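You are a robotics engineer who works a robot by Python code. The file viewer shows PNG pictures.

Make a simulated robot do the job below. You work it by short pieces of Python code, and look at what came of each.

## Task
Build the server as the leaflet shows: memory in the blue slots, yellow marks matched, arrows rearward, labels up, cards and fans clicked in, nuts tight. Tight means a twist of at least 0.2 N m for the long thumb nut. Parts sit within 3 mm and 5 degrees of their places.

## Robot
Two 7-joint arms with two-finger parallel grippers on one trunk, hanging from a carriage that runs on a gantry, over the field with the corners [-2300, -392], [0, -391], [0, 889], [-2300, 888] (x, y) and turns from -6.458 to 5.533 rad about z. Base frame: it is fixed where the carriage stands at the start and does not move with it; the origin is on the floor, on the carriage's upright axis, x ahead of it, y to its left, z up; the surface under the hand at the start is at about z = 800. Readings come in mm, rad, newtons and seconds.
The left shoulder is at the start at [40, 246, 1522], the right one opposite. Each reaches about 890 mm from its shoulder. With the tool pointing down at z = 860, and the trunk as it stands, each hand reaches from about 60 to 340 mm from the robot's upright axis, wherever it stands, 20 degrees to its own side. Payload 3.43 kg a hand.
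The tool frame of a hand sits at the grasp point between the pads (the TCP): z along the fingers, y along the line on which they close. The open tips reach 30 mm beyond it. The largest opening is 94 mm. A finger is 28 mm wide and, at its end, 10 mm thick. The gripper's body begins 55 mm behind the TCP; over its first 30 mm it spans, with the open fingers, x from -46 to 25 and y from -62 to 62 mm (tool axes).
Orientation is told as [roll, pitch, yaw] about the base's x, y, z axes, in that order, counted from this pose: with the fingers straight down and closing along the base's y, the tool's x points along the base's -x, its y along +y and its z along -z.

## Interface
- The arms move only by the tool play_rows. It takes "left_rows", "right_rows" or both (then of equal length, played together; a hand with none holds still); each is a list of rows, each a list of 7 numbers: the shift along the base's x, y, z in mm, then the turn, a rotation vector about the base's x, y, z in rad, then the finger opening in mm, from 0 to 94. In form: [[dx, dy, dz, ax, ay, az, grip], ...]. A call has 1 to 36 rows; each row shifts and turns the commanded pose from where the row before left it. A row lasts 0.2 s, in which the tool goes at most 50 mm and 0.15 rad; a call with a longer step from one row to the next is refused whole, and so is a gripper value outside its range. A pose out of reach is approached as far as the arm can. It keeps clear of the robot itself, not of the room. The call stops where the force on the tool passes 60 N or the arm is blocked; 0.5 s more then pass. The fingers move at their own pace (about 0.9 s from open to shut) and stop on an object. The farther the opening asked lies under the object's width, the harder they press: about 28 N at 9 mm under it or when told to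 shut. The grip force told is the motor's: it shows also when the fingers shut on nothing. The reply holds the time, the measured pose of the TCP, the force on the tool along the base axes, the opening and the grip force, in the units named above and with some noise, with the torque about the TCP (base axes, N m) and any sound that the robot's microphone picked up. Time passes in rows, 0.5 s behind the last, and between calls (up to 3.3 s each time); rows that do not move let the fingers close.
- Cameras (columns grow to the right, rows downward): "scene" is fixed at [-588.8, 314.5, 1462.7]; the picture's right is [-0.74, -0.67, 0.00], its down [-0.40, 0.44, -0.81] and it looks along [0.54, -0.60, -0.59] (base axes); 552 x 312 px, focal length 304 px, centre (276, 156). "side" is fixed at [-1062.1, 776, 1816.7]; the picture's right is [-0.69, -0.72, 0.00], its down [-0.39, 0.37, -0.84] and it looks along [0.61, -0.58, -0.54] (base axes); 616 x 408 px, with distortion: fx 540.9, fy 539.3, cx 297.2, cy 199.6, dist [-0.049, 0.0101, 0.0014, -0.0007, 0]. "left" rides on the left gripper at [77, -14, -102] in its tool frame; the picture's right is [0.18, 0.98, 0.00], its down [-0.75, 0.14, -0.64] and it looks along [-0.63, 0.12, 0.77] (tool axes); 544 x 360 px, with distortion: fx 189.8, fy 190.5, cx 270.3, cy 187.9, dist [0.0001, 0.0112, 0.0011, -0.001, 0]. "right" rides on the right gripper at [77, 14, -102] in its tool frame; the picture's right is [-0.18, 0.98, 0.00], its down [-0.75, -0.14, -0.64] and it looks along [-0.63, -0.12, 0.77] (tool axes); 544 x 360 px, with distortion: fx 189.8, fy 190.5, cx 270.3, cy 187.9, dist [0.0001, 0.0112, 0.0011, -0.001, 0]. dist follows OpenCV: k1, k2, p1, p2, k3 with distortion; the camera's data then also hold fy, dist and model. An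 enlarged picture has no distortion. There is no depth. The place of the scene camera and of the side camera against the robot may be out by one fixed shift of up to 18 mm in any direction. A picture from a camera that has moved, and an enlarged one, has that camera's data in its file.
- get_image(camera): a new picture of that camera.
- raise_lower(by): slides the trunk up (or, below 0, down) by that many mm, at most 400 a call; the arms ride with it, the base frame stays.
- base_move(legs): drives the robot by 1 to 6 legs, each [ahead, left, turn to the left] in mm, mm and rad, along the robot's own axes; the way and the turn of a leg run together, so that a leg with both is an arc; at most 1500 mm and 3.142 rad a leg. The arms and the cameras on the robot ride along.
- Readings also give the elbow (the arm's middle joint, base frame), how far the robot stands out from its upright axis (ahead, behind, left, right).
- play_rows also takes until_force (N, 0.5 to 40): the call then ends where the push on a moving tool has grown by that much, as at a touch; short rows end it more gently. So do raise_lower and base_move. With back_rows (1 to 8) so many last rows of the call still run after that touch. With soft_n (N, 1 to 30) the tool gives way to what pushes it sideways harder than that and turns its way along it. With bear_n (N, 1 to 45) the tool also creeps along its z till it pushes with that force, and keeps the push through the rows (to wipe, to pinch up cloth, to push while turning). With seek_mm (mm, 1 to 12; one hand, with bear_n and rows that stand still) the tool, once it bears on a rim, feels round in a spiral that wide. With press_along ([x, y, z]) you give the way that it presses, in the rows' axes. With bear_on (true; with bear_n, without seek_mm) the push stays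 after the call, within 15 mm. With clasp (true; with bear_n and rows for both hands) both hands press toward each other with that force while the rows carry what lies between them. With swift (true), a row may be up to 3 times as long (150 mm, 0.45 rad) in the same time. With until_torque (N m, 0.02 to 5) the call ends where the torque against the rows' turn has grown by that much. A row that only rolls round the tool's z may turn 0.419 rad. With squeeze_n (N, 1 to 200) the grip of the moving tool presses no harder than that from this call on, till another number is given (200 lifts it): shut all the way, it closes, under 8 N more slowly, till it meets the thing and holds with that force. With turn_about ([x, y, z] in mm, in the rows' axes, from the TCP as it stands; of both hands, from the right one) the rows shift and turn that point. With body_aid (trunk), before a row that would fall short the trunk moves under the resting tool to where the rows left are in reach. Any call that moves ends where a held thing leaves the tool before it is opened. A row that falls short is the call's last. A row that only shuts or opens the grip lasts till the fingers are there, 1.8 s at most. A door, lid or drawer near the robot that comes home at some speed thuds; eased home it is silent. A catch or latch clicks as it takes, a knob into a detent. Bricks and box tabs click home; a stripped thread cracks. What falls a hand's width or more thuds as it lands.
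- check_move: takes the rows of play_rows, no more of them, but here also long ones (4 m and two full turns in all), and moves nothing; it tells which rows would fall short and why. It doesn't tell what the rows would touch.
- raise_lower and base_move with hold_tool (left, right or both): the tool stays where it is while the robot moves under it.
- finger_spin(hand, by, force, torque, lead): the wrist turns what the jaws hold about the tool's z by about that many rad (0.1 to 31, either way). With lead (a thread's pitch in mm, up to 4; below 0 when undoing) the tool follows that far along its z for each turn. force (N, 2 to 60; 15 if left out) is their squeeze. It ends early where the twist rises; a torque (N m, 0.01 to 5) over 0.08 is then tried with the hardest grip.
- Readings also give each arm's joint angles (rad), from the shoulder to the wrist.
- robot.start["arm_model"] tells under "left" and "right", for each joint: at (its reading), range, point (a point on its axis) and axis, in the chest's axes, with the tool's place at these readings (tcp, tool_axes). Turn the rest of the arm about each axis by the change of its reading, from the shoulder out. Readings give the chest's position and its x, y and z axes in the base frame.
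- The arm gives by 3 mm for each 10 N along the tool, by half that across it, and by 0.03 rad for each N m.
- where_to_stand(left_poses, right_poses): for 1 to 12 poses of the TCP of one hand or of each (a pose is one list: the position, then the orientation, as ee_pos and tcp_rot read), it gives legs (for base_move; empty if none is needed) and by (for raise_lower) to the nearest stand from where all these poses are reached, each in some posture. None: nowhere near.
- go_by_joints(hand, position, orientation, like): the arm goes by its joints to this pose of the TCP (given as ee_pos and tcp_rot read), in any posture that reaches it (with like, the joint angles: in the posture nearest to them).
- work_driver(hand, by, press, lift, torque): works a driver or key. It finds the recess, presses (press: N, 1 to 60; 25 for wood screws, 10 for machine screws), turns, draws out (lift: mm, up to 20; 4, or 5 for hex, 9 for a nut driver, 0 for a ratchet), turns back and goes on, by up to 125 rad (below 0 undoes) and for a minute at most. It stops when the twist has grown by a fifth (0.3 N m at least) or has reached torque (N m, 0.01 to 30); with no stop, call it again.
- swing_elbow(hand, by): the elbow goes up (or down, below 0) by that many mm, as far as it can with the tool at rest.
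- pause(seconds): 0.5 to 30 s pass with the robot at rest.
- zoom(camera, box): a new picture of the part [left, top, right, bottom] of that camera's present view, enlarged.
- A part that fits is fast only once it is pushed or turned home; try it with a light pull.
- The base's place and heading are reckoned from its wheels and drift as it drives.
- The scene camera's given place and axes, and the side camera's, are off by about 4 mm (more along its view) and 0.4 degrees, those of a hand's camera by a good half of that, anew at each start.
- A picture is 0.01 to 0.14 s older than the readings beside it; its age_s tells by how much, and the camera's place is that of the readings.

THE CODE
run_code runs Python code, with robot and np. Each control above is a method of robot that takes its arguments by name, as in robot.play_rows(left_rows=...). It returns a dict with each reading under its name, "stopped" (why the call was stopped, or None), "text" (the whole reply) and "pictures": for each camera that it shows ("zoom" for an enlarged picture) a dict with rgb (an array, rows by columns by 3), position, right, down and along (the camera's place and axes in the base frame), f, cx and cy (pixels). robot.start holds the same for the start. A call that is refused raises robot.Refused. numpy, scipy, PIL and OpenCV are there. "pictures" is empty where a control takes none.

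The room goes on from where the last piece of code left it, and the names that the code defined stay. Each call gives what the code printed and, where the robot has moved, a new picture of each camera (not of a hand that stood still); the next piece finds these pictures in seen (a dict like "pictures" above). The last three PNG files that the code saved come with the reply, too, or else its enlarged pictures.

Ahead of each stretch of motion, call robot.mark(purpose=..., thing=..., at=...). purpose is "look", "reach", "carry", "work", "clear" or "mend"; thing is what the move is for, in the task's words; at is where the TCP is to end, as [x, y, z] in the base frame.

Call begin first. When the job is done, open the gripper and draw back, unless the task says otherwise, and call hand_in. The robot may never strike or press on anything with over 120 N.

Request:
begin()

```text
The code runs in /workdir/runs/start0.
clock: 0.0
left_ee_pos: [387.5, -59.2, 1032.6]
left_tcp_rot: [0.0, 0.0, 0.0]
left_wrist_force: [0.0, -0.3, 0.2]
left_wrist_torque: [-0.02, 0.0, -0.04]
left_grip_width: 94.2
left_gripper_force: 0.1
left_joint angles: [0.169, -0.126, -0.757, 1.517, 0.169, -1.73, 0.597]
left_elbow: [117.1, 182.8, 1198.5]
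right_ee_pos: [354.8, -397.9, 1157.8]
right_tcp_rot: [0.001, 0.001, -0.001]
right_wrist_force: [-0.6, -0.3, 0.3]
right_wrist_torque: [0.01, 0.01, 0.04]
right_grip_width: 93.9
right_gripper_force: 0.0
right_joint angles: [-0.824, 2.159, 0.188, 2.114, -0.766, 0.005, 2.423]
right_elbow: [201.9, -526.8, 1633.2]
trunk travel left (down, up): [-675.0, 106.0]
robot x, y, heading: [-3.9, 3.0, 0.007]
stands out: [441.0, 94.0, 310.0, 609.0]
chest position: [-1.5, 0.1, 1522.3]
chest axes: [[1.0, 0.0, 0.0], [0.0, 1.0, 0.0], [0.0, 0.0, 1.0]]
at 0 s; pictures: scene, right, left, side
```

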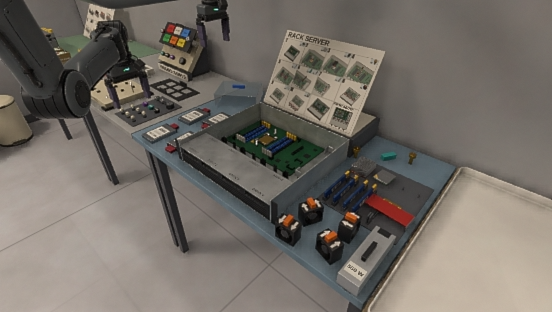

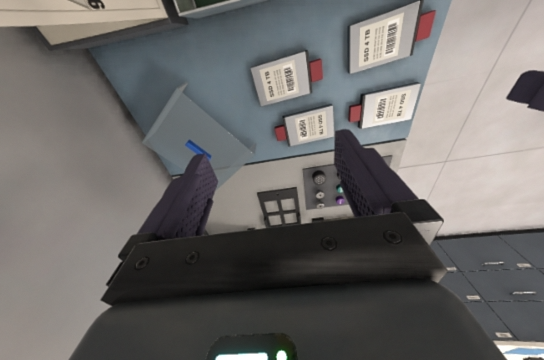

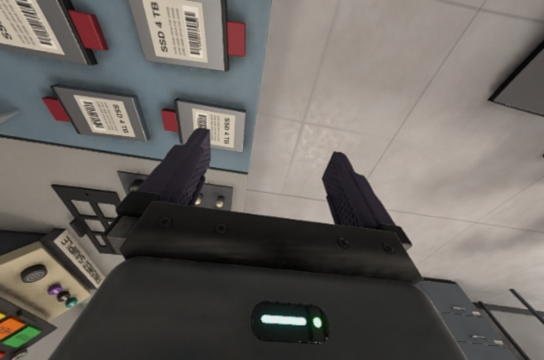

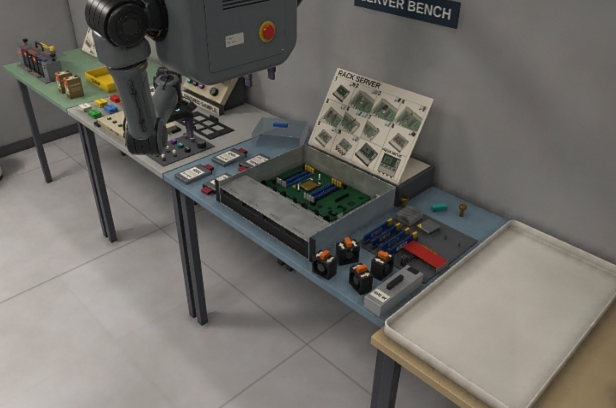

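```python
import numpy as np, cv2, json
from PIL import Image
print(robot.start.keys())
print(robot.start['text'])
print(robot.start['arm_model'])
def Z(cam, box, name=None):
    r=robot.zoom(camera=cam, box=box)
    p=r['pictures']['zoom']
    print(p['rgb'].shape, {k:v for k,v in p.items() if k!='rgb'})
    if name: Image.fromarray(p['rgb']).save(name)
    return p
a=Z('scene',[260,25,390,140],'a.png')
b=Z('side',[305,65,440,190],'b.png')
```

```text
dict_keys(['stopped', 'text', 'clock', 'left_ee_pos', 'left_tcp_rot', 'left_wrist_force', 'left_wrist_torque', 'left_grip_width', 'left_gripper_force', 'left_joint angles', 'left_elbow', 'right_ee_pos', 'right_tcp_rot', 'right_wrist_force', 'right_wrist_torque', 'right_grip_width', 'right_gripper_force', 'right_joint angles', 'right_elbow', 'trunk travel left (down, up)', 'robot x, y, heading', 'stands out', 'chest position', 'chest axes', 'pictures', 'arm_model'])
clock: 0.0
left_ee_pos: [387.5, -59.2, 1032.6]
left_tcp_rot: [0.0, 0.0, 0.0]
left_wrist_force: [0.0, -0.3, 0.2]
left_wrist_torque: [-0.02, 0.0, -0.04]
left_grip_width: 94.2
left_gripper_force: 0.1
left_joint angles: [0.169, -0.126, -0.757, 1.517, 0.169, -1.73, 0.597]
left_elbow: [117.1, 182.8, 1198.5]
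right_ee_pos: [354.8, -397.9, 1157.8]
right_tcp_rot: [0.001, 0.001, -0.001]
right_wrist_force: [-0.6, -0.3, 0.3]
right_wrist_torque: [0.01, 0.01, 0.04]
right_grip_width: 93.9
right_gripper_force: 0.0
right_joint angles: [-0.824, 2.159, 0.188, 2.114, -0.766, 0.005, 2.423]
right_elbow: [201.9, -526.8, 1633.2]
trunk travel left (down, up): [-675.0, 106.0]
robot x, y, heading: [-3.9, 3.0, 0.007]
stands out: [441.0, 94.0, 310.0, 609.0]
chest position: [-1.5, 0.1, 1522.3]
chest axes: [[1.0, 0.0, 0.0], [0.0, 1.0, 0.0], [0.0, 0.0, 1.0]]
{'left': {'at': [0.17017, -0.12549, -0.75677, 1.51721, 0.16982, -1.72875, 0.5969], 'range': [[-1.15192, 2.96706], [-0.40143, 2.56563], [-2.56563, 2.56563], [0.03491, 2.51327], [-1.46608, 1.46608], [-2.00713, 2.00713], [-3.00197, 3.00197]], 'point': [[40.0, 173.2, 0.0], [40.0, 246.2, 0.0], [57.1, 233.5, -99.4], [118.9, 182.5, -324.8], [323.9, -14.7, -311.8], [387.7, -58.1, -299.5], [387.7, -58.1, -354.5]], 'axis': [[0.0, -1.0, 0.0], [0.9856, 0.0, 0.1693], [-0.1679, 0.1251, 0.9778], [-0.6921, -0.7213, -0.0266], [-0.1301, 0.0884, 0.9875], [-0.5621, -0.827, 0.0], [0.0001, 0.0, 1.0]], 'slides': [False, False, False, False, False, False, False], 'tcp': [387.7, -58.1, -489.5], 'tool_axes': [[-1.0, 0.0, 0.0001], [0.0, 1.0, 0.0], [-0.0001, 0.0, -1.0]]}, 'right': {'at': [-0.82327, 2.15915, 0.1885, 2.11447, -0.7655, 0.00506, 2.42322], 'range': [[-1.15192, 2.96706], [-0.40143, 2.56563], [-2.56563, 2.56563], [0.03491, 2.51327], [-1.46608, 1.46608], [-2.00713, 2.00713], [-3.00197, 3.00197]], 'point': [[40.0, -173.2, 0.0], [40.0, -246.2, 0.0], [81.4, -330.7, 38.4], [202.3, -524.8, 108.6], [355.8, -398.4, -95.3], [356.1, -398.6, -173.4], [356.1, -398.6, -228.4]], 'axis': [[0.0, -1.0, 0.0], [-0.6798, 0.0, 0.7334], [0.407, -0.8319, 0.3773], [0.4719, 0.5451, 0.6929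], [0.7528, -0.6582, 0.0051], [0.6582, 0.7529, 0.0001], [0.0001, 0.0001, -1.0]], 'slides': [False, False, False, False, False, False, False], 'tcp': [356.1, -398.6, -363.4], 'tool_axes': [[-1.0, 0.0, -0.0001], [0.0, 1.0, 0.0001], [0.0001, 0.0001, -1.0]]}}
(312, 552, 3) {'position': array([-588.8,  314.5, 1462.7]), 'right': array([-0.7437, -0.6685,  0.    ]), 'down': array([-0.3952,  0.4396, -0.8066]), 'along': array([ 0.5392, -0.5998, -0.5911]), 'f': 824.0, 'cx': 143.1, 'cy': 355.4, 'age_s': 0.073}
(411, 616, 3) {'position': array([-1062.1,   776. ,  1816.7]), 'right': array([-0.69  , -0.7238,  0.    ]), 'down': array([-0.3903,  0.372 , -0.8422]), 'along': array([ 0.6096, -0.5811, -0.5392]), 'f': 1756.8, 'cx': 61.4, 'cy': 441.9, 'age_s': 0.123}
at 0 s; pictures: a.png, b.png
```

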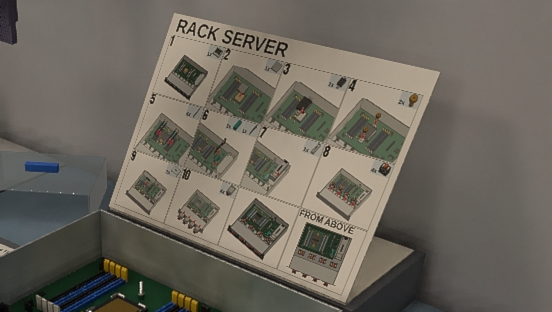

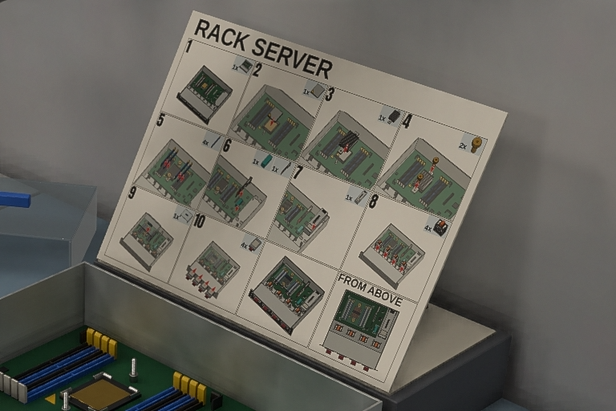

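```python
def Z(cam, box, name=None, up=1, v=False):
    r=robot.zoom(camera=cam, box=[int(b) for b in box])
    p=r['pictures']['zoom']
    if v: print(p['rgb'].shape, {k:v for k,v in p.items() if k!='rgb'})
    if name:
        im=p['rgb']
        if up!=1: im=cv2.resize(im,None,fx=up,fy=up,interpolation=cv2.INTER_CUBIC)
        Image.fromarray(im).save(name)
    return p
a=Z('side',[325,70,395,117],'a.png',2,True)
b=Z('side',[365,85,435,132],'b.png',2,True)
c=Z('side',[315,102,385,149],'c.png',2,True)
```

```text
(411, 616, 3) {'position': array([-1062.1,   776. ,  1816.7]), 'right': array([-0.69  , -0.7238,  0.    ]), 'down': array([-0.3903,  0.372 , -0.8422]), 'along': array([ 0.6096, -0.5811, -0.5392]), 'f': 4655.2, 'cx': -235.1, 'cy': 1125.1, 'age_s': 0.123}
(411, 616, 3) {'position': array([-1062.1,   776. ,  1816.7]), 'right': array([-0.69  , -0.7238,  0.    ]), 'down': array([-0.3903,  0.372 , -0.8422]), 'along': array([ 0.6096, -0.5811, -0.5392]), 'f': 4646.8, 'cx': -580.0, 'cy': 994.4, 'age_s': 0.123}
(411, 616, 3) {'position': array([-1062.1,   776. ,  1816.7]), 'right': array([-0.69  , -0.7238,  0.    ]), 'down': array([-0.3903,  0.372 , -0.8422]), 'along': array([ 0.6096, -0.5811, -0.5392]), 'f': 4680.6, 'cx': -150.5, 'cy': 850.3, 'age_s': 0.123}
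at 0 s; pictures: a.png, b.png, c.png
```

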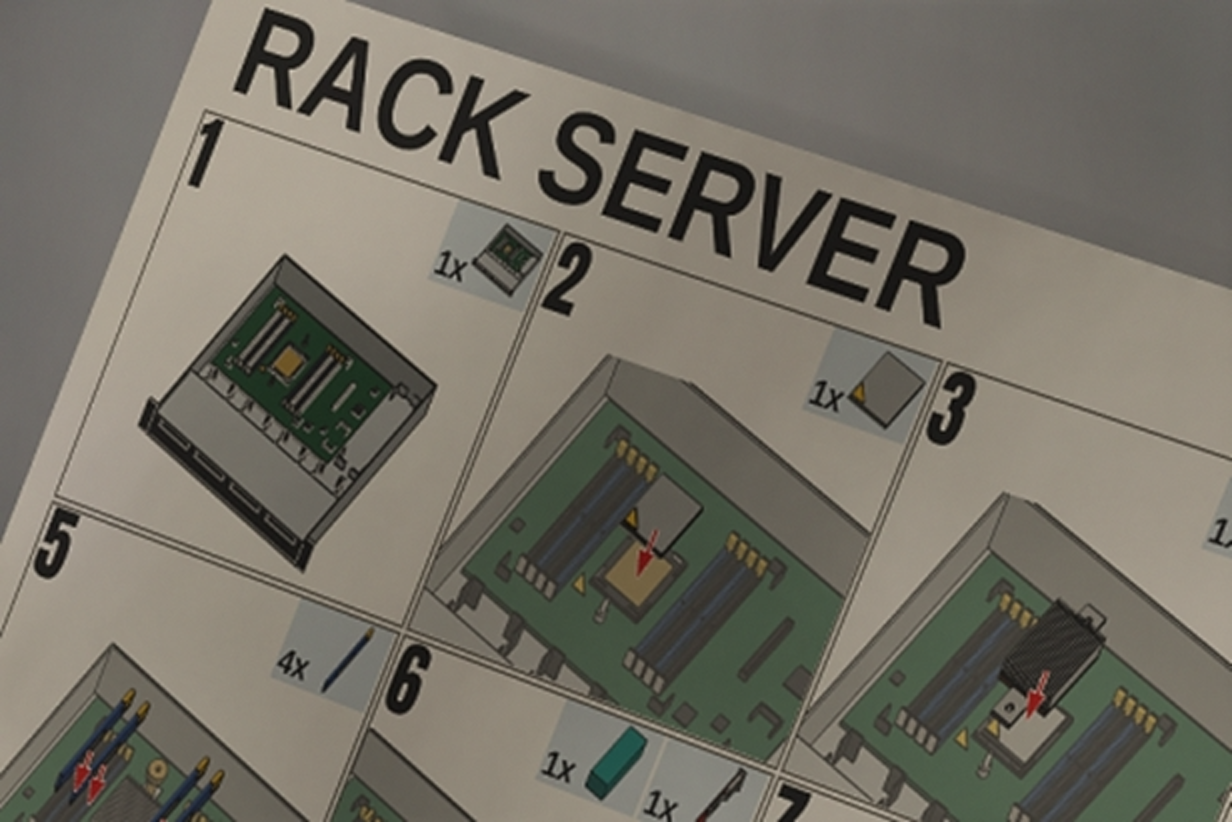

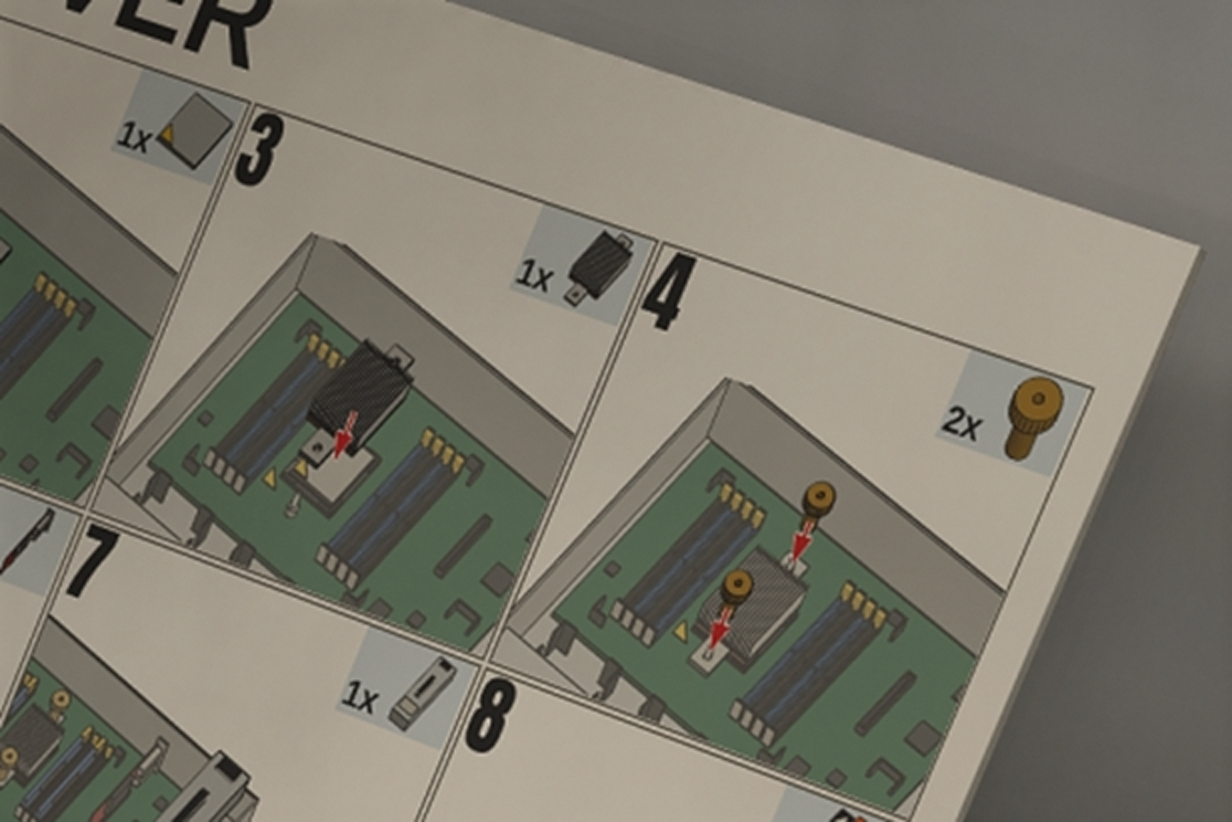

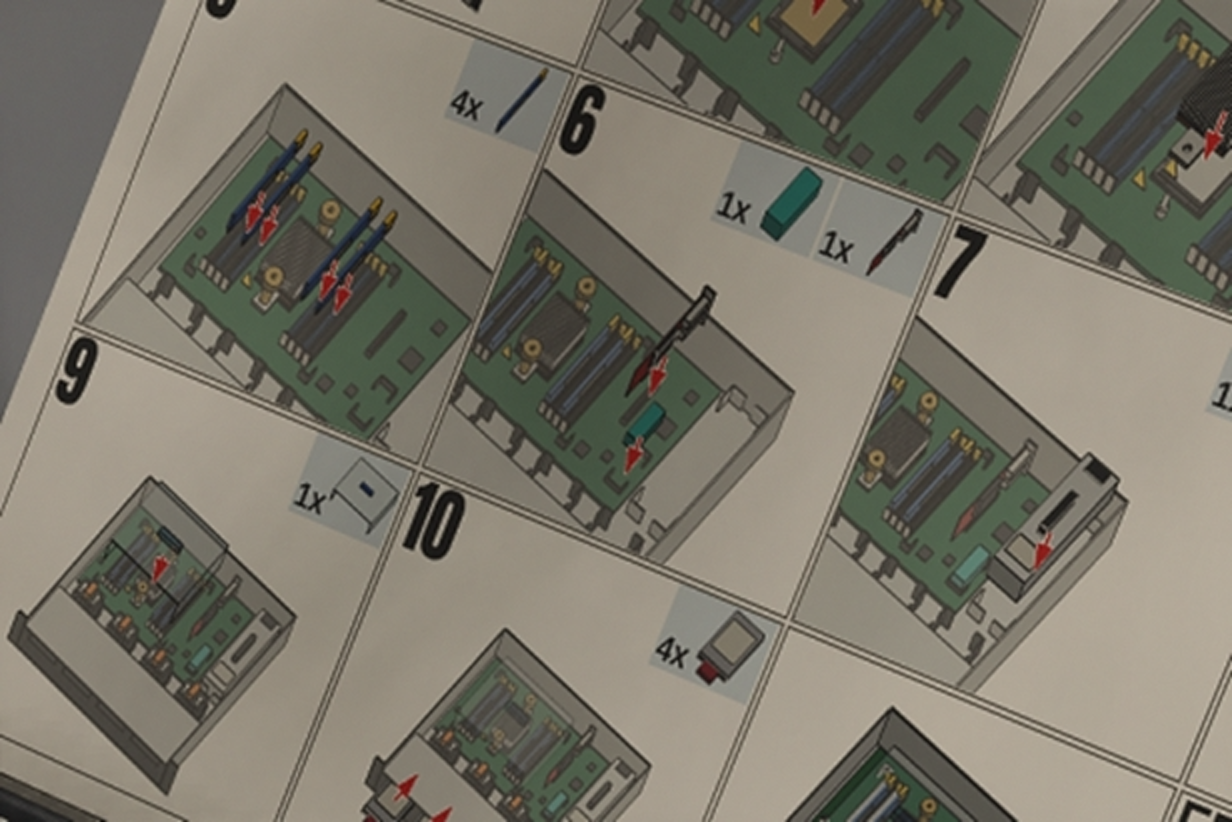

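```python
a=Z('side',[360,115,430,162],'a.png',2)
b=Z('side',[305,125,375,172],'b.png',2)
c=Z('side',[350,140,420,187],'c.png',2)
```

```text
at 0 s; pictures: a.png, b.png, c.png
```

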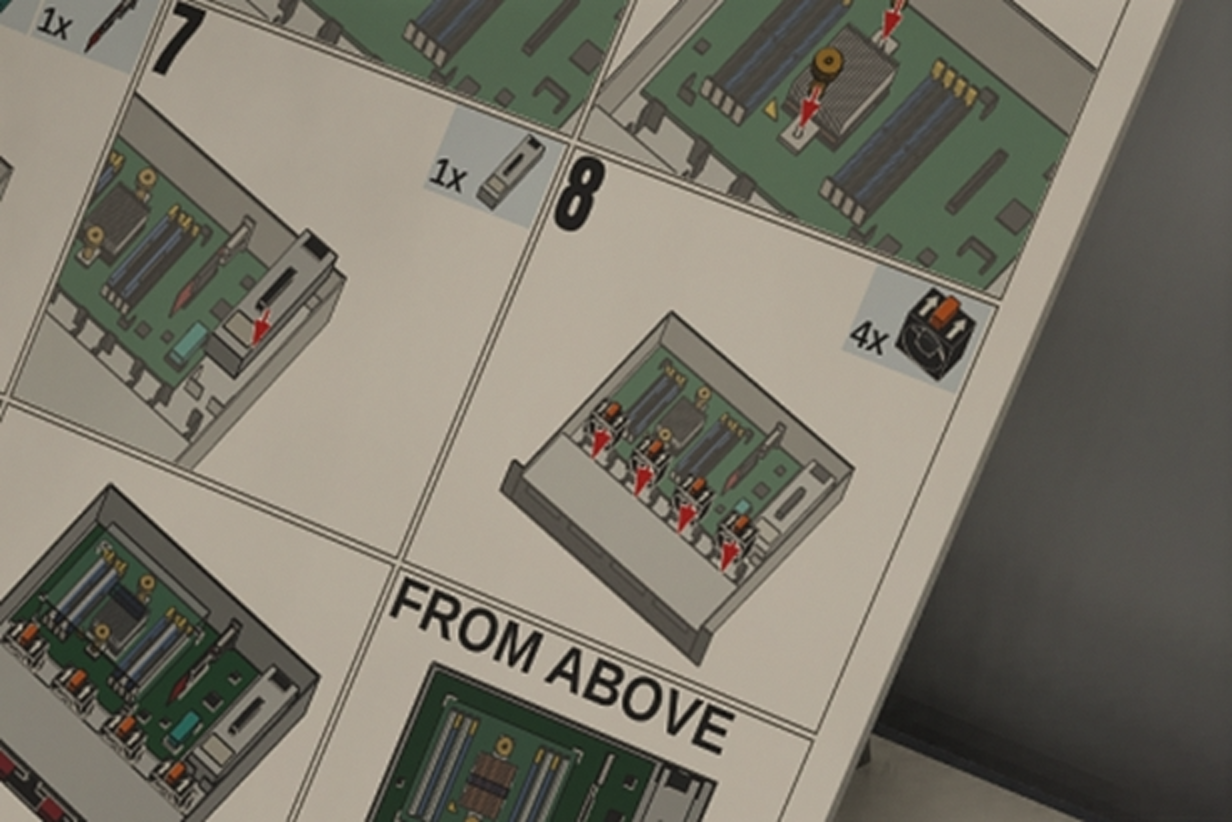

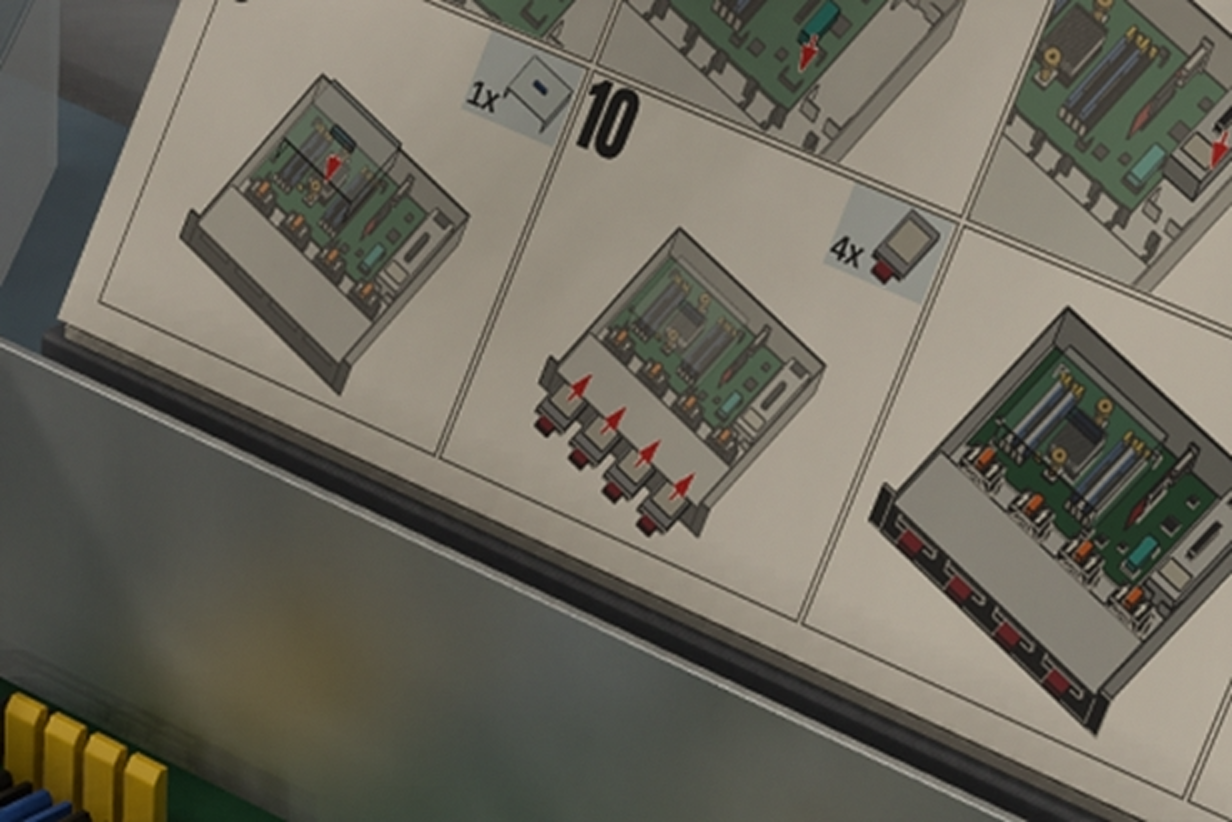

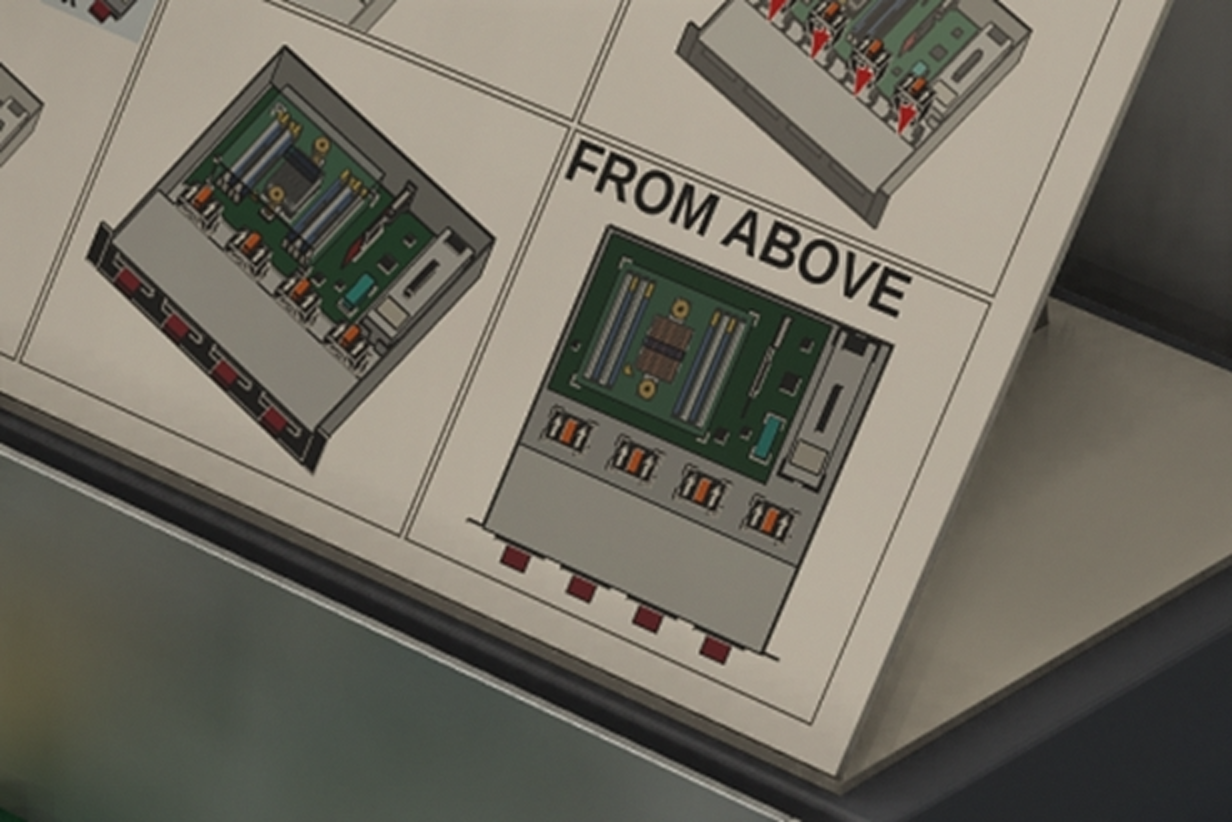

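```python
a=Z('scene',[270,135,460,300],'a.png',2,True)
b=Z('scene',[160,95,360,225],'b.png',2,True)
c=Z('scene',[125,70,275,165],'c.png',2,True)
```

```text
(312, 552, 3) {'position': array([-588.8,  314.5, 1462.7]), 'right': array([-0.7437, -0.6685,  0.    ]), 'down': array([-0.3952,  0.4396, -0.8066]), 'along': array([ 0.5392, -0.5998, -0.5911]), 'f': 574.3, 'cx': 107.7, 'cy': 39.7, 'age_s': 0.073}
(312, 552, 3) {'position': array([-588.8,  314.5, 1462.7]), 'right': array([-0.7437, -0.6685,  0.    ]), 'down': array([-0.3952,  0.4396, -0.8066]), 'along': array([ 0.5392, -0.5998, -0.5911]), 'f': 729.0, 'cx': 314.4, 'cy': 146.4, 'age_s': 0.073}
(312, 552, 3) {'position': array([-588.8,  314.5, 1462.7]), 'right': array([-0.7437, -0.6685,  0.    ]), 'down': array([-0.3952,  0.4396, -0.8066]), 'along': array([ 0.5392, -0.5998, -0.5911]), 'f': 997.5, 'cx': 525.6, 'cy': 282.4, 'age_s': 0.073}
at 0 s; pictures: a.png, b.png, c.png
```

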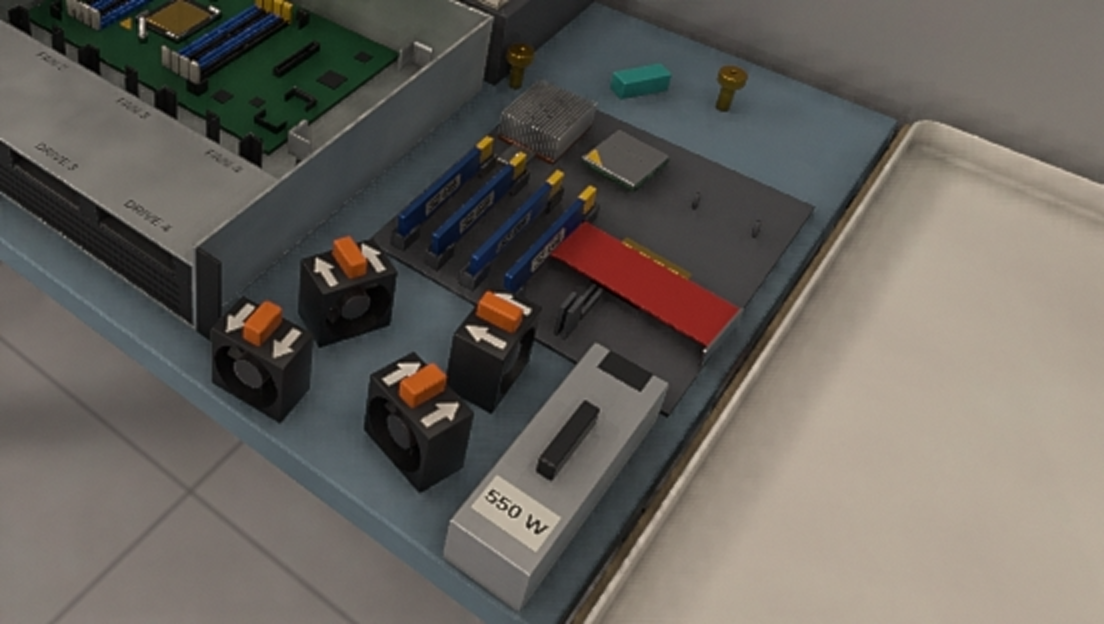

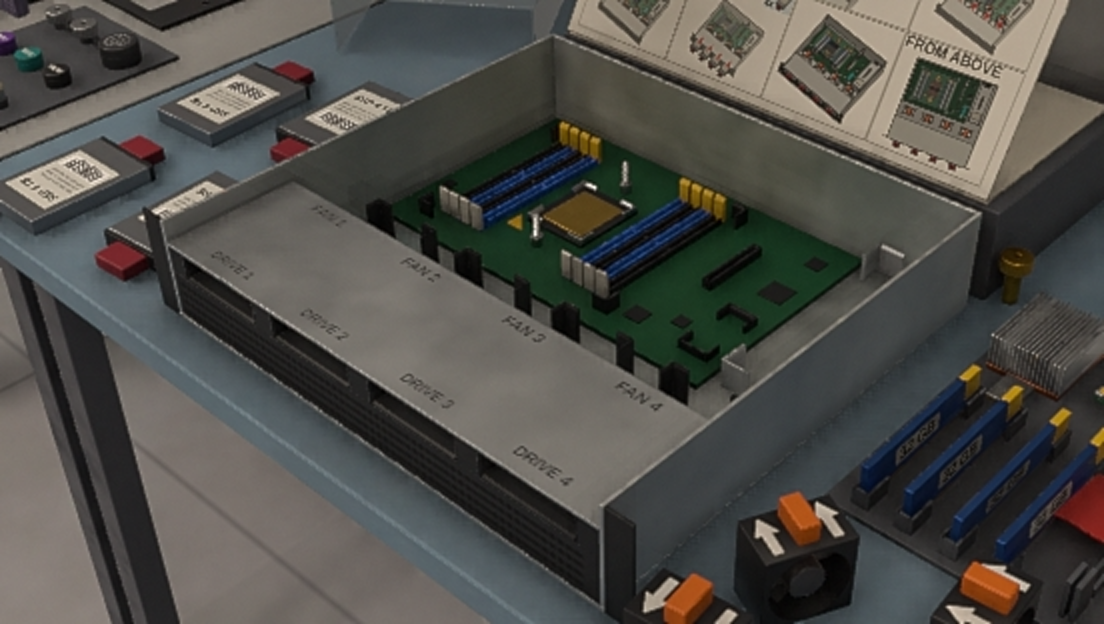

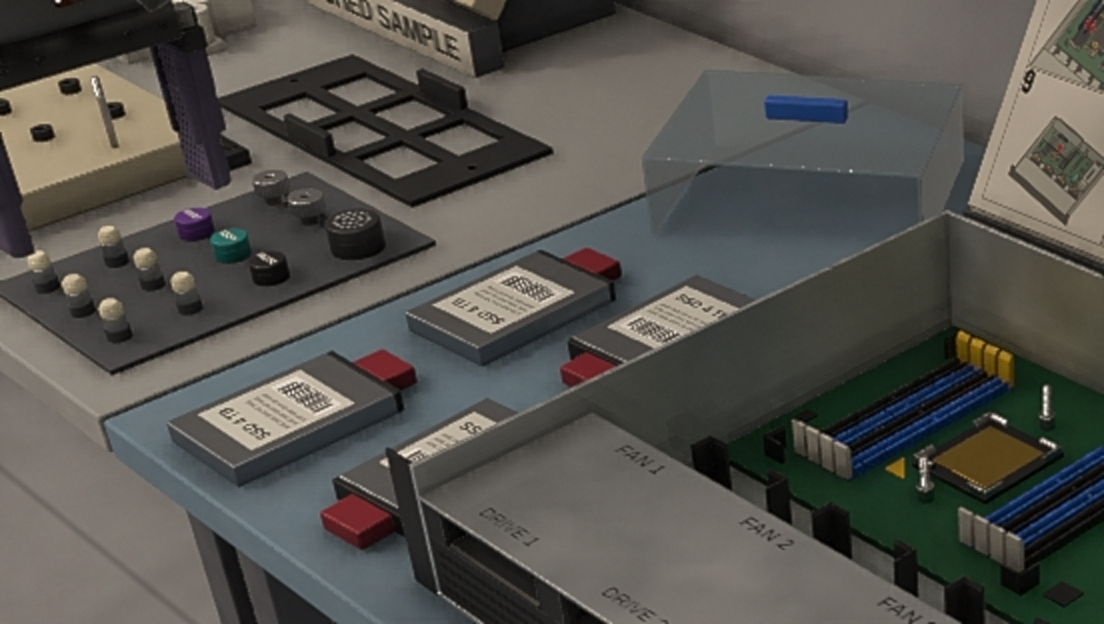

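```python
a=Z('scene',[340,140,432,192],'a.png',2,True)
b=Z('scene',[340,180,432,232],'b.png',2,True)
c=Z('scene',[215,115,307,167],'c.png',2,True)
```

```text
(312, 552, 3) {'position': array([-588.8,  314.5, 1462.7]), 'right': array([-0.7437, -0.6685,  0.    ]), 'down': array([-0.3952,  0.4396, -0.8066]), 'along': array([ 0.5392, -0.5998, -0.5911]), 'f': 1822.4, 'cx': -384.0, 'cy': 96.0, 'age_s': 0.073}
(312, 552, 3) {'position': array([-588.8,  314.5, 1462.7]), 'right': array([-0.7437, -0.6685,  0.    ]), 'down': array([-0.3952,  0.4396, -0.8066]), 'along': array([ 0.5392, -0.5998, -0.5911]), 'f': 1822.4, 'cx': -384.0, 'cy': -144.0, 'age_s': 0.073}
(312, 552, 3) {'position': array([-588.8,  314.5, 1462.7]), 'right': array([-0.7437, -0.6685,  0.    ]), 'down': array([-0.3952,  0.4396, -0.8066]), 'along': array([ 0.5392, -0.5998, -0.5911]), 'f': 1822.4, 'cx': 366.0, 'cy': 246.0, 'age_s': 0.073}
at 0 s; pictures: a.png, b.png, c.png
```

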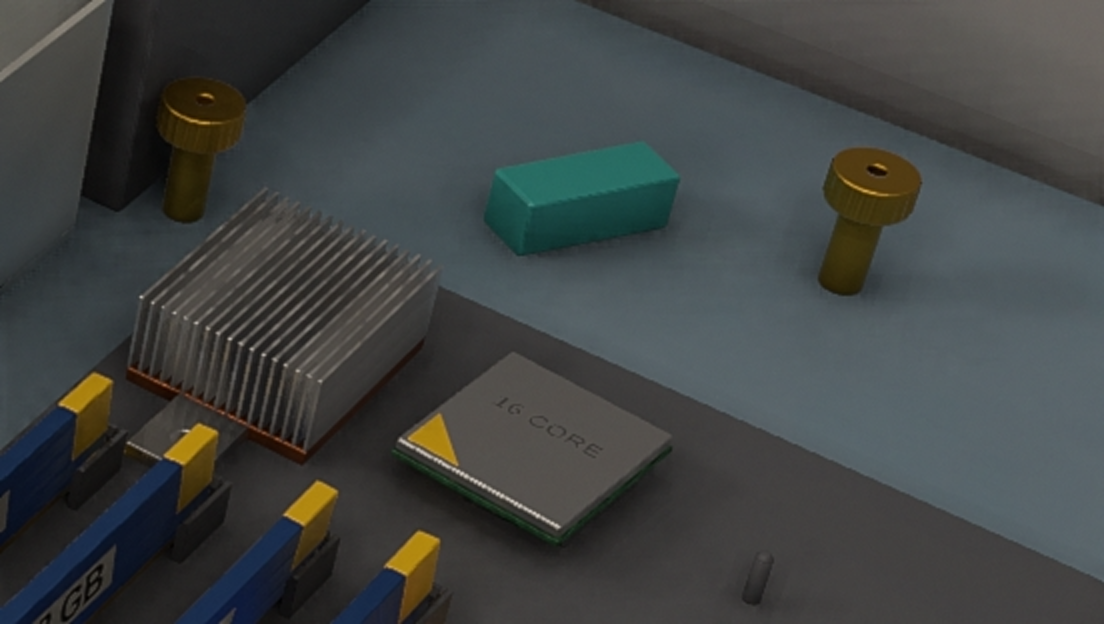

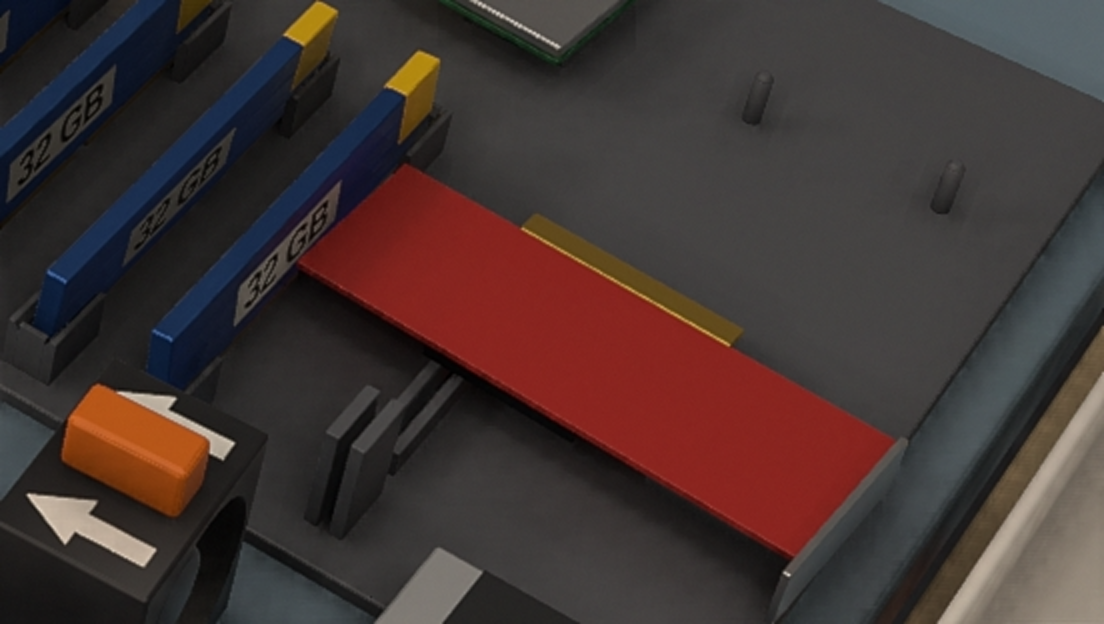

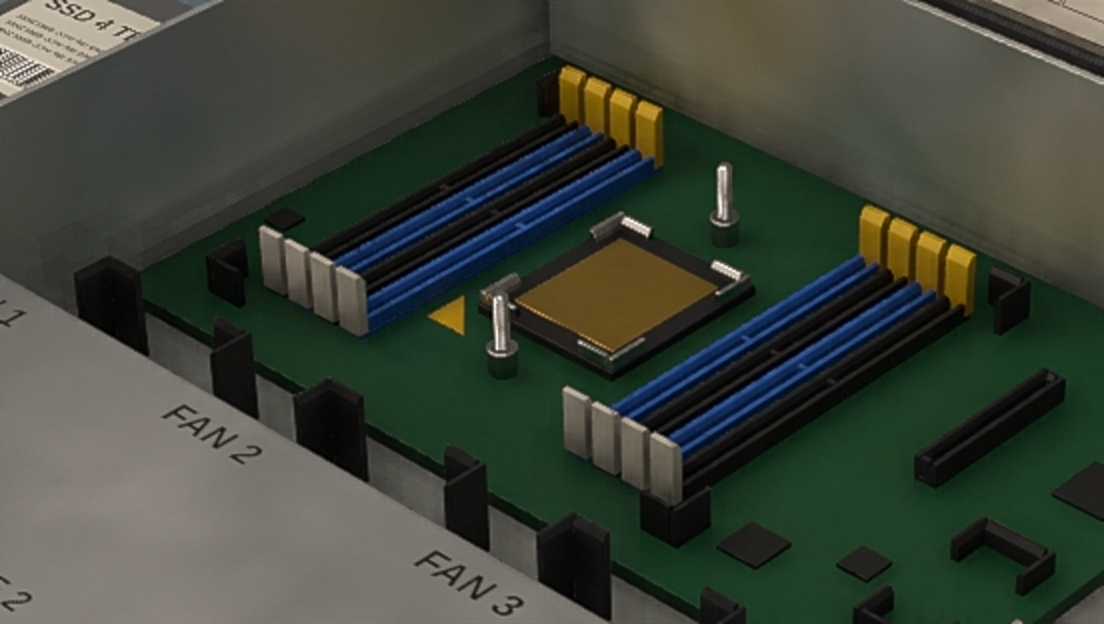

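```python
a=Z('side',[385,190,480,253],'a.png',2,True)
b=Z('side',[355,215,455,282],'b.png',2,True)
c=Z('side',[260,155,360,222],'c.png',2,True)
```

```text
(411, 616, 3) {'position': array([-1062.1,   776. ,  1816.7]), 'right': array([-0.69  , -0.7238,  0.    ]), 'down': array([-0.3903,  0.372 , -0.8422]), 'along': array([ 0.6096, -0.5811, -0.5392]), 'f': 3469.5, 'cx': -564.2, 'cy': 63.8, 'age_s': 0.123}
(411, 616, 3) {'position': array([-1062.1,   776. ,  1816.7]), 'right': array([-0.69  , -0.7238,  0.    ]), 'down': array([-0.3903,  0.372 , -0.8422]), 'along': array([ 0.6096, -0.5811, -0.5392]), 'f': 3285.3, 'cx': -349.7, 'cy': -93.7, 'age_s': 0.123}
(411, 616, 3) {'position': array([-1062.1,   776. ,  1816.7]), 'right': array([-0.69  , -0.7238,  0.    ]), 'down': array([-0.3903,  0.372 , -0.8422]), 'along': array([ 0.6096, -0.5811, -0.5392]), 'f': 3302.1, 'cx': 229.5, 'cy': 273.3, 'age_s': 0.123}
at 0 s; pictures: a.png, b.png, c.png
```

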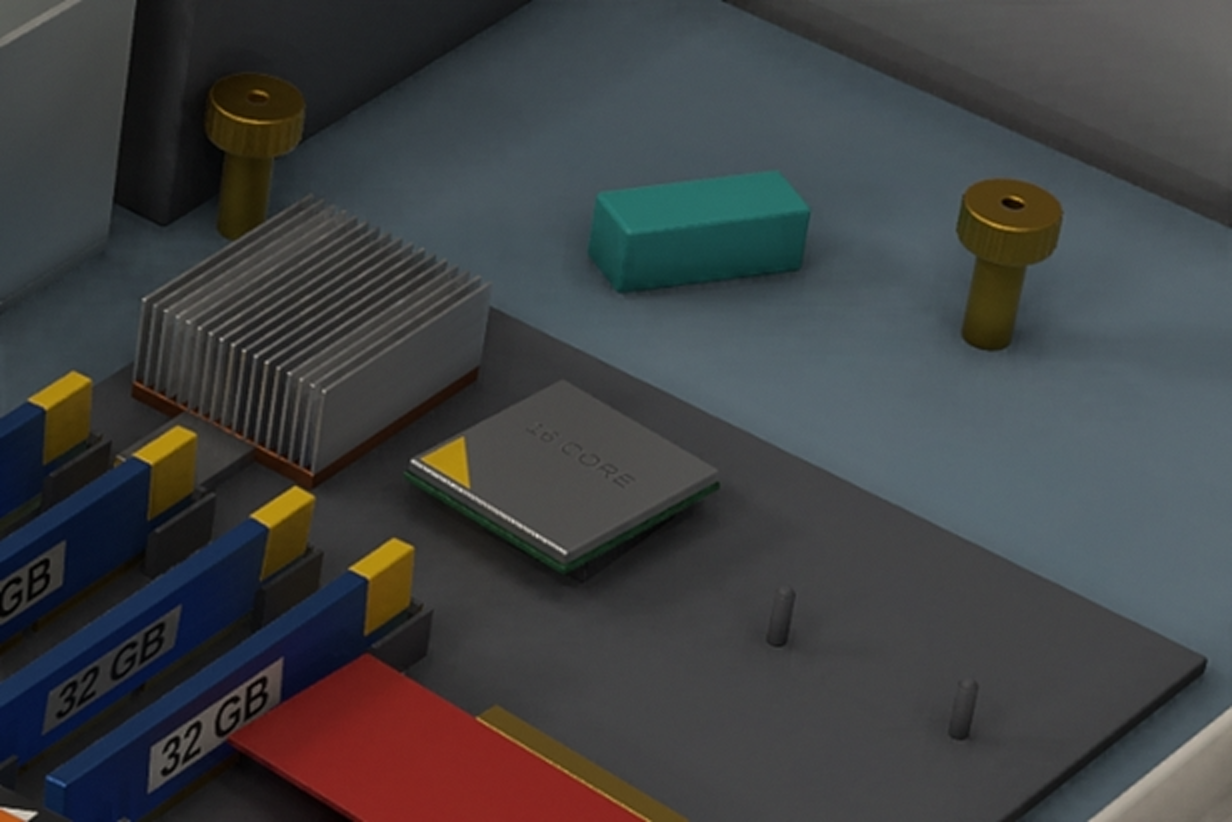

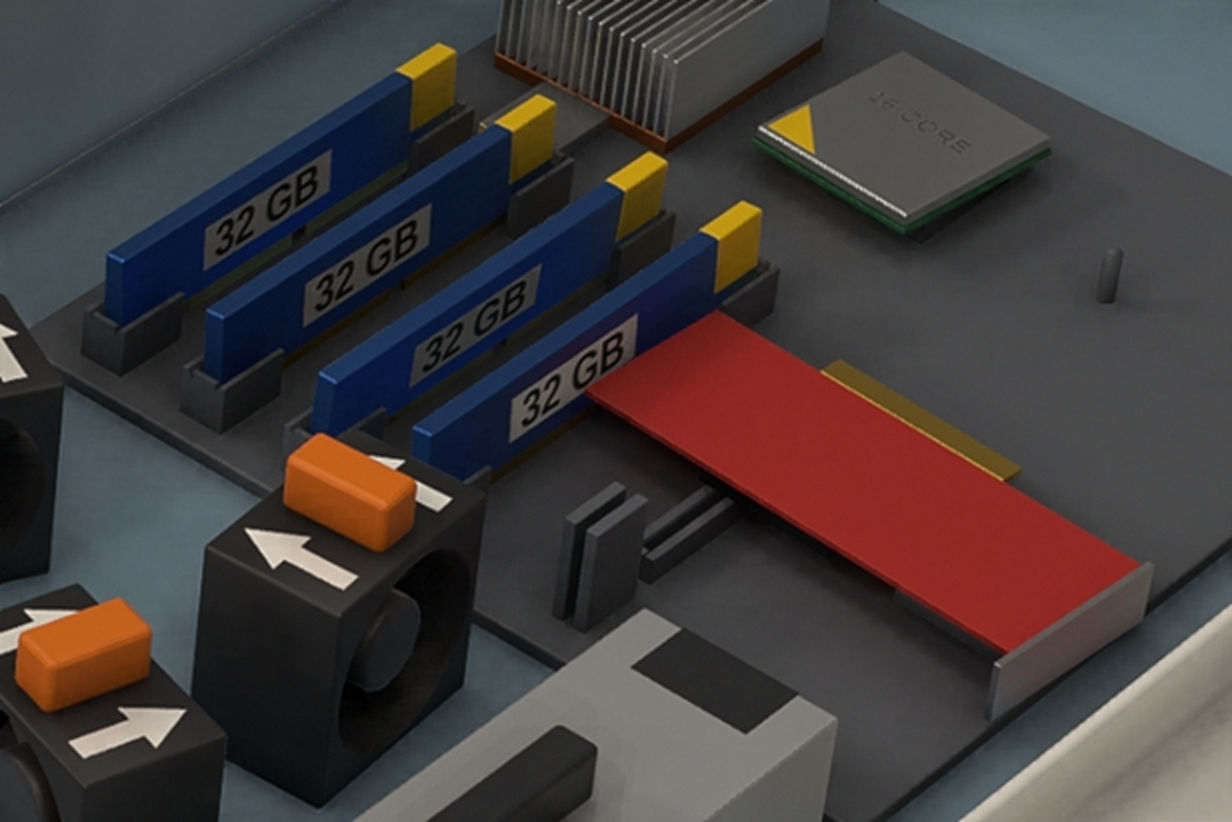

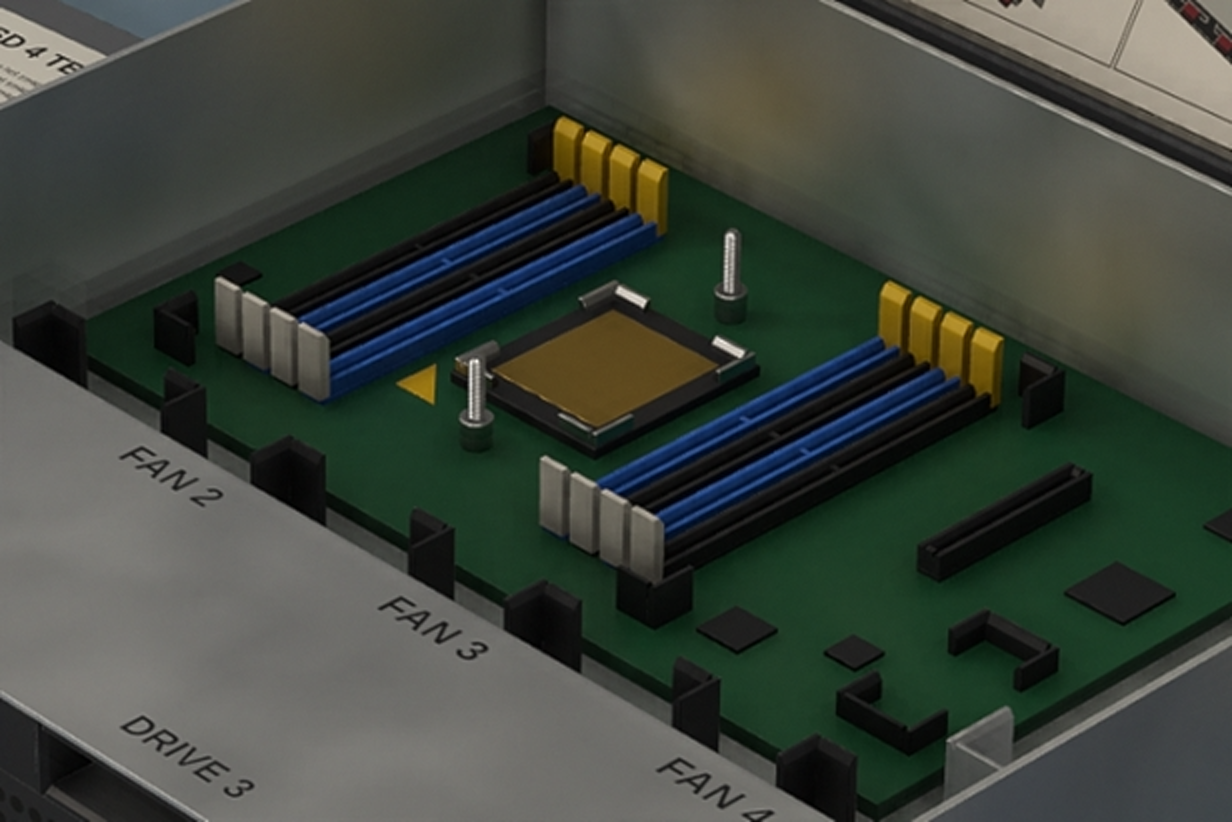

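```python
from scipy.spatial.transform import Rotation as Rot
import pickle, os
def ray(p,u,v):
    x=(u-p['cx'])/p['f']; y=(v-p['cy'])/p.get('fy',p['f'])
    if 'dist' in p and p['dist'] is not None:
        K=np.array([[p['f'],0,p['cx']],[0,p.get('fy',p['f']),p['cy']],[0,0,1.]])
        x,y=cv2.undistortPoints(np.array([[[u,v]]],float),K,np.array(p['dist'],float))[0,0]
    d=np.array(p['right'])*x+np.array(p['down'])*y+np.array(p['along'])
    return np.array(p['position'],float), d/np.linalg.norm(d)
def onz(p,u,v,z):
    o,d=ray(p,u,v); return o+d*(z-o[2])/d[2]
def proj(p,P):
    P=np.atleast_2d(np.array(P,float))-np.array(p['position'])
    X=P@np.array(p['right']);Y=P@np.array(p['down']);Zz=P@np.array(p['along'])
    x=X/Zz;y=Y/Zz
    if 'dist' in p and p['dist'] is not None:
        k1,k2,p1,p2,k3=p['dist']; r2=x*x+y*y; s=1+k1*r2+k2*r2*r2+k3*r2**3
        x,y=x*s+2*p1*x*y+p2*(r2+2*x*x), y*s+p1*(r2+2*y*y)+2*p2*x*y
    return np.stack([x*p['f']+p['cx'],y*p.get('fy',p['f'])+p['cy']],1)
def tri(obs):
    A=np.zeros((3,3));b=np.zeros(3)
    rs=[ray(p,u,v) for p,u,v in obs]
    for o,d in rs:
        M=np.eye(3)-np.outer(d,d);A+=M;b+=M@o
    P=np.linalg.solve(A,b)
    return P,[float(np.linalg.norm(np.cross(P-o,d))) for o,d in rs]
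np.set_printoptions(precision=1,suppress=True,linewidth=160)
S=robot.start['pictures']
for k,p in S.items(): print(k,{a:b for a,b in p.items() if a!='rgb'})
sc=S['scene']
for n,(u,v,z) in dict(table_fl=(131,136,800),table_fr=(358,308,800),table_br=(457,167,800),ch_fr=(274,224,800),ch_frtop=(272,200,880),ch_brtop=(349,139,880),ch_bltop=(260,102,880),ch_fltop=(176,140,880),
   cpu=(384,176,815),hs=(364,167,825),nut1=(355,158,800),nut2=(410,164,800),bat=(388,156,808),socket=(266,139,812),psu=(369,251,850),card=(390,211,820),fan1=(287,220,865),fan2=(311,203,865),fan3=(330,236,865),fan4=(351,217,865),baffle=(239,86,870)).items():
    print(n,onz(sc,u,v,z))
```

```text
scene {'position': array([-588.8,  314.5, 1462.7]), 'right': array([-0.7, -0.7,  0. ]), 'down': array([-0.4,  0.4, -0.8]), 'along': array([ 0.5, -0.6, -0.6]), 'f': 303.7, 'cx': 276.0, 'cy': 156.0, 'age_s': 0.073}
right {'position': array([ 277.6, -385.2, 1260.9]), 'right': array([ 0.2,  1. , -0. ]), 'down': array([ 0.8, -0.1,  0.6]), 'along': array([ 0.6, -0.1, -0.8]), 'f': 189.8, 'cx': 270.3, 'cy': 187.9, 'fy': 190.5, 'dist': array([ 0.,  0.,  0., -0.,  0.]), 'model': 'radial', 'age_s': 0.018}
left {'position': array([ 309.7,  -71.4, 1134.9]), 'right': array([-0.2,  1. ,  0. ]), 'down': array([0.8, 0.1, 0.6]), 'along': array([ 0.6,  0.1, -0.8]), 'f': 189.8, 'cx': 270.3, 'cy': 187.9, 'fy': 190.5, 'dist': array([ 0.,  0.,  0., -0.,  0.]), 'model': 'radial', 'age_s': 0.044}
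side {'position': array([-1062.1,   776. ,  1816.7]), 'right': array([-0.7, -0.7,  0. ]), 'down': array([-0.4,  0.4, -0.8]), 'along': array([ 0.6, -0.6, -0.5]), 'f': 540.9, 'cx': 297.2, 'cy': 199.6, 'fy': 539.3, 'dist': array([-0.,  0.,  0., -0.,  0.]), 'model': 'radial', 'age_s': 0.123}
table_fl [544.9 -66.8 800. ]
table_fr [-495.1  -58.7  800. ]
table_br [-501.6 -734.9  800. ]
ch_fr [-197.5 -112.3  800. ]
ch_frtop [-184.1 -119.5  880. ]
ch_brtop [-180.5 -523.4  880. ]
ch_bltop [ 255.5 -522.1  880. ]
ch_fltop [ 266.1 -113.4  880. ]
cpu [-338.8 -498.4  815. ]
hs [-270.7 -484.9  825. ]
nut1 [-207.5 -542.   800. ]
nut2 [-371.6 -641.3  800. ]
bat [-295.4 -622.9  808. ]
socket [ 109.4 -403.5  812. ]
psu [-452.3 -170.   850. ]
card [-424.5 -357.8  820. ]
fan1 [-251.9 -102.8  865. ]
fan2 [-261.3 -193.8  865. ]
fan3 [-363.5 -133.9  865. ]
fan4 [-369.6 -222.5  865. ]
baffle [ 465.7 -592.   870. ]
at 0 s; pictures: none, as the robot has not moved
```

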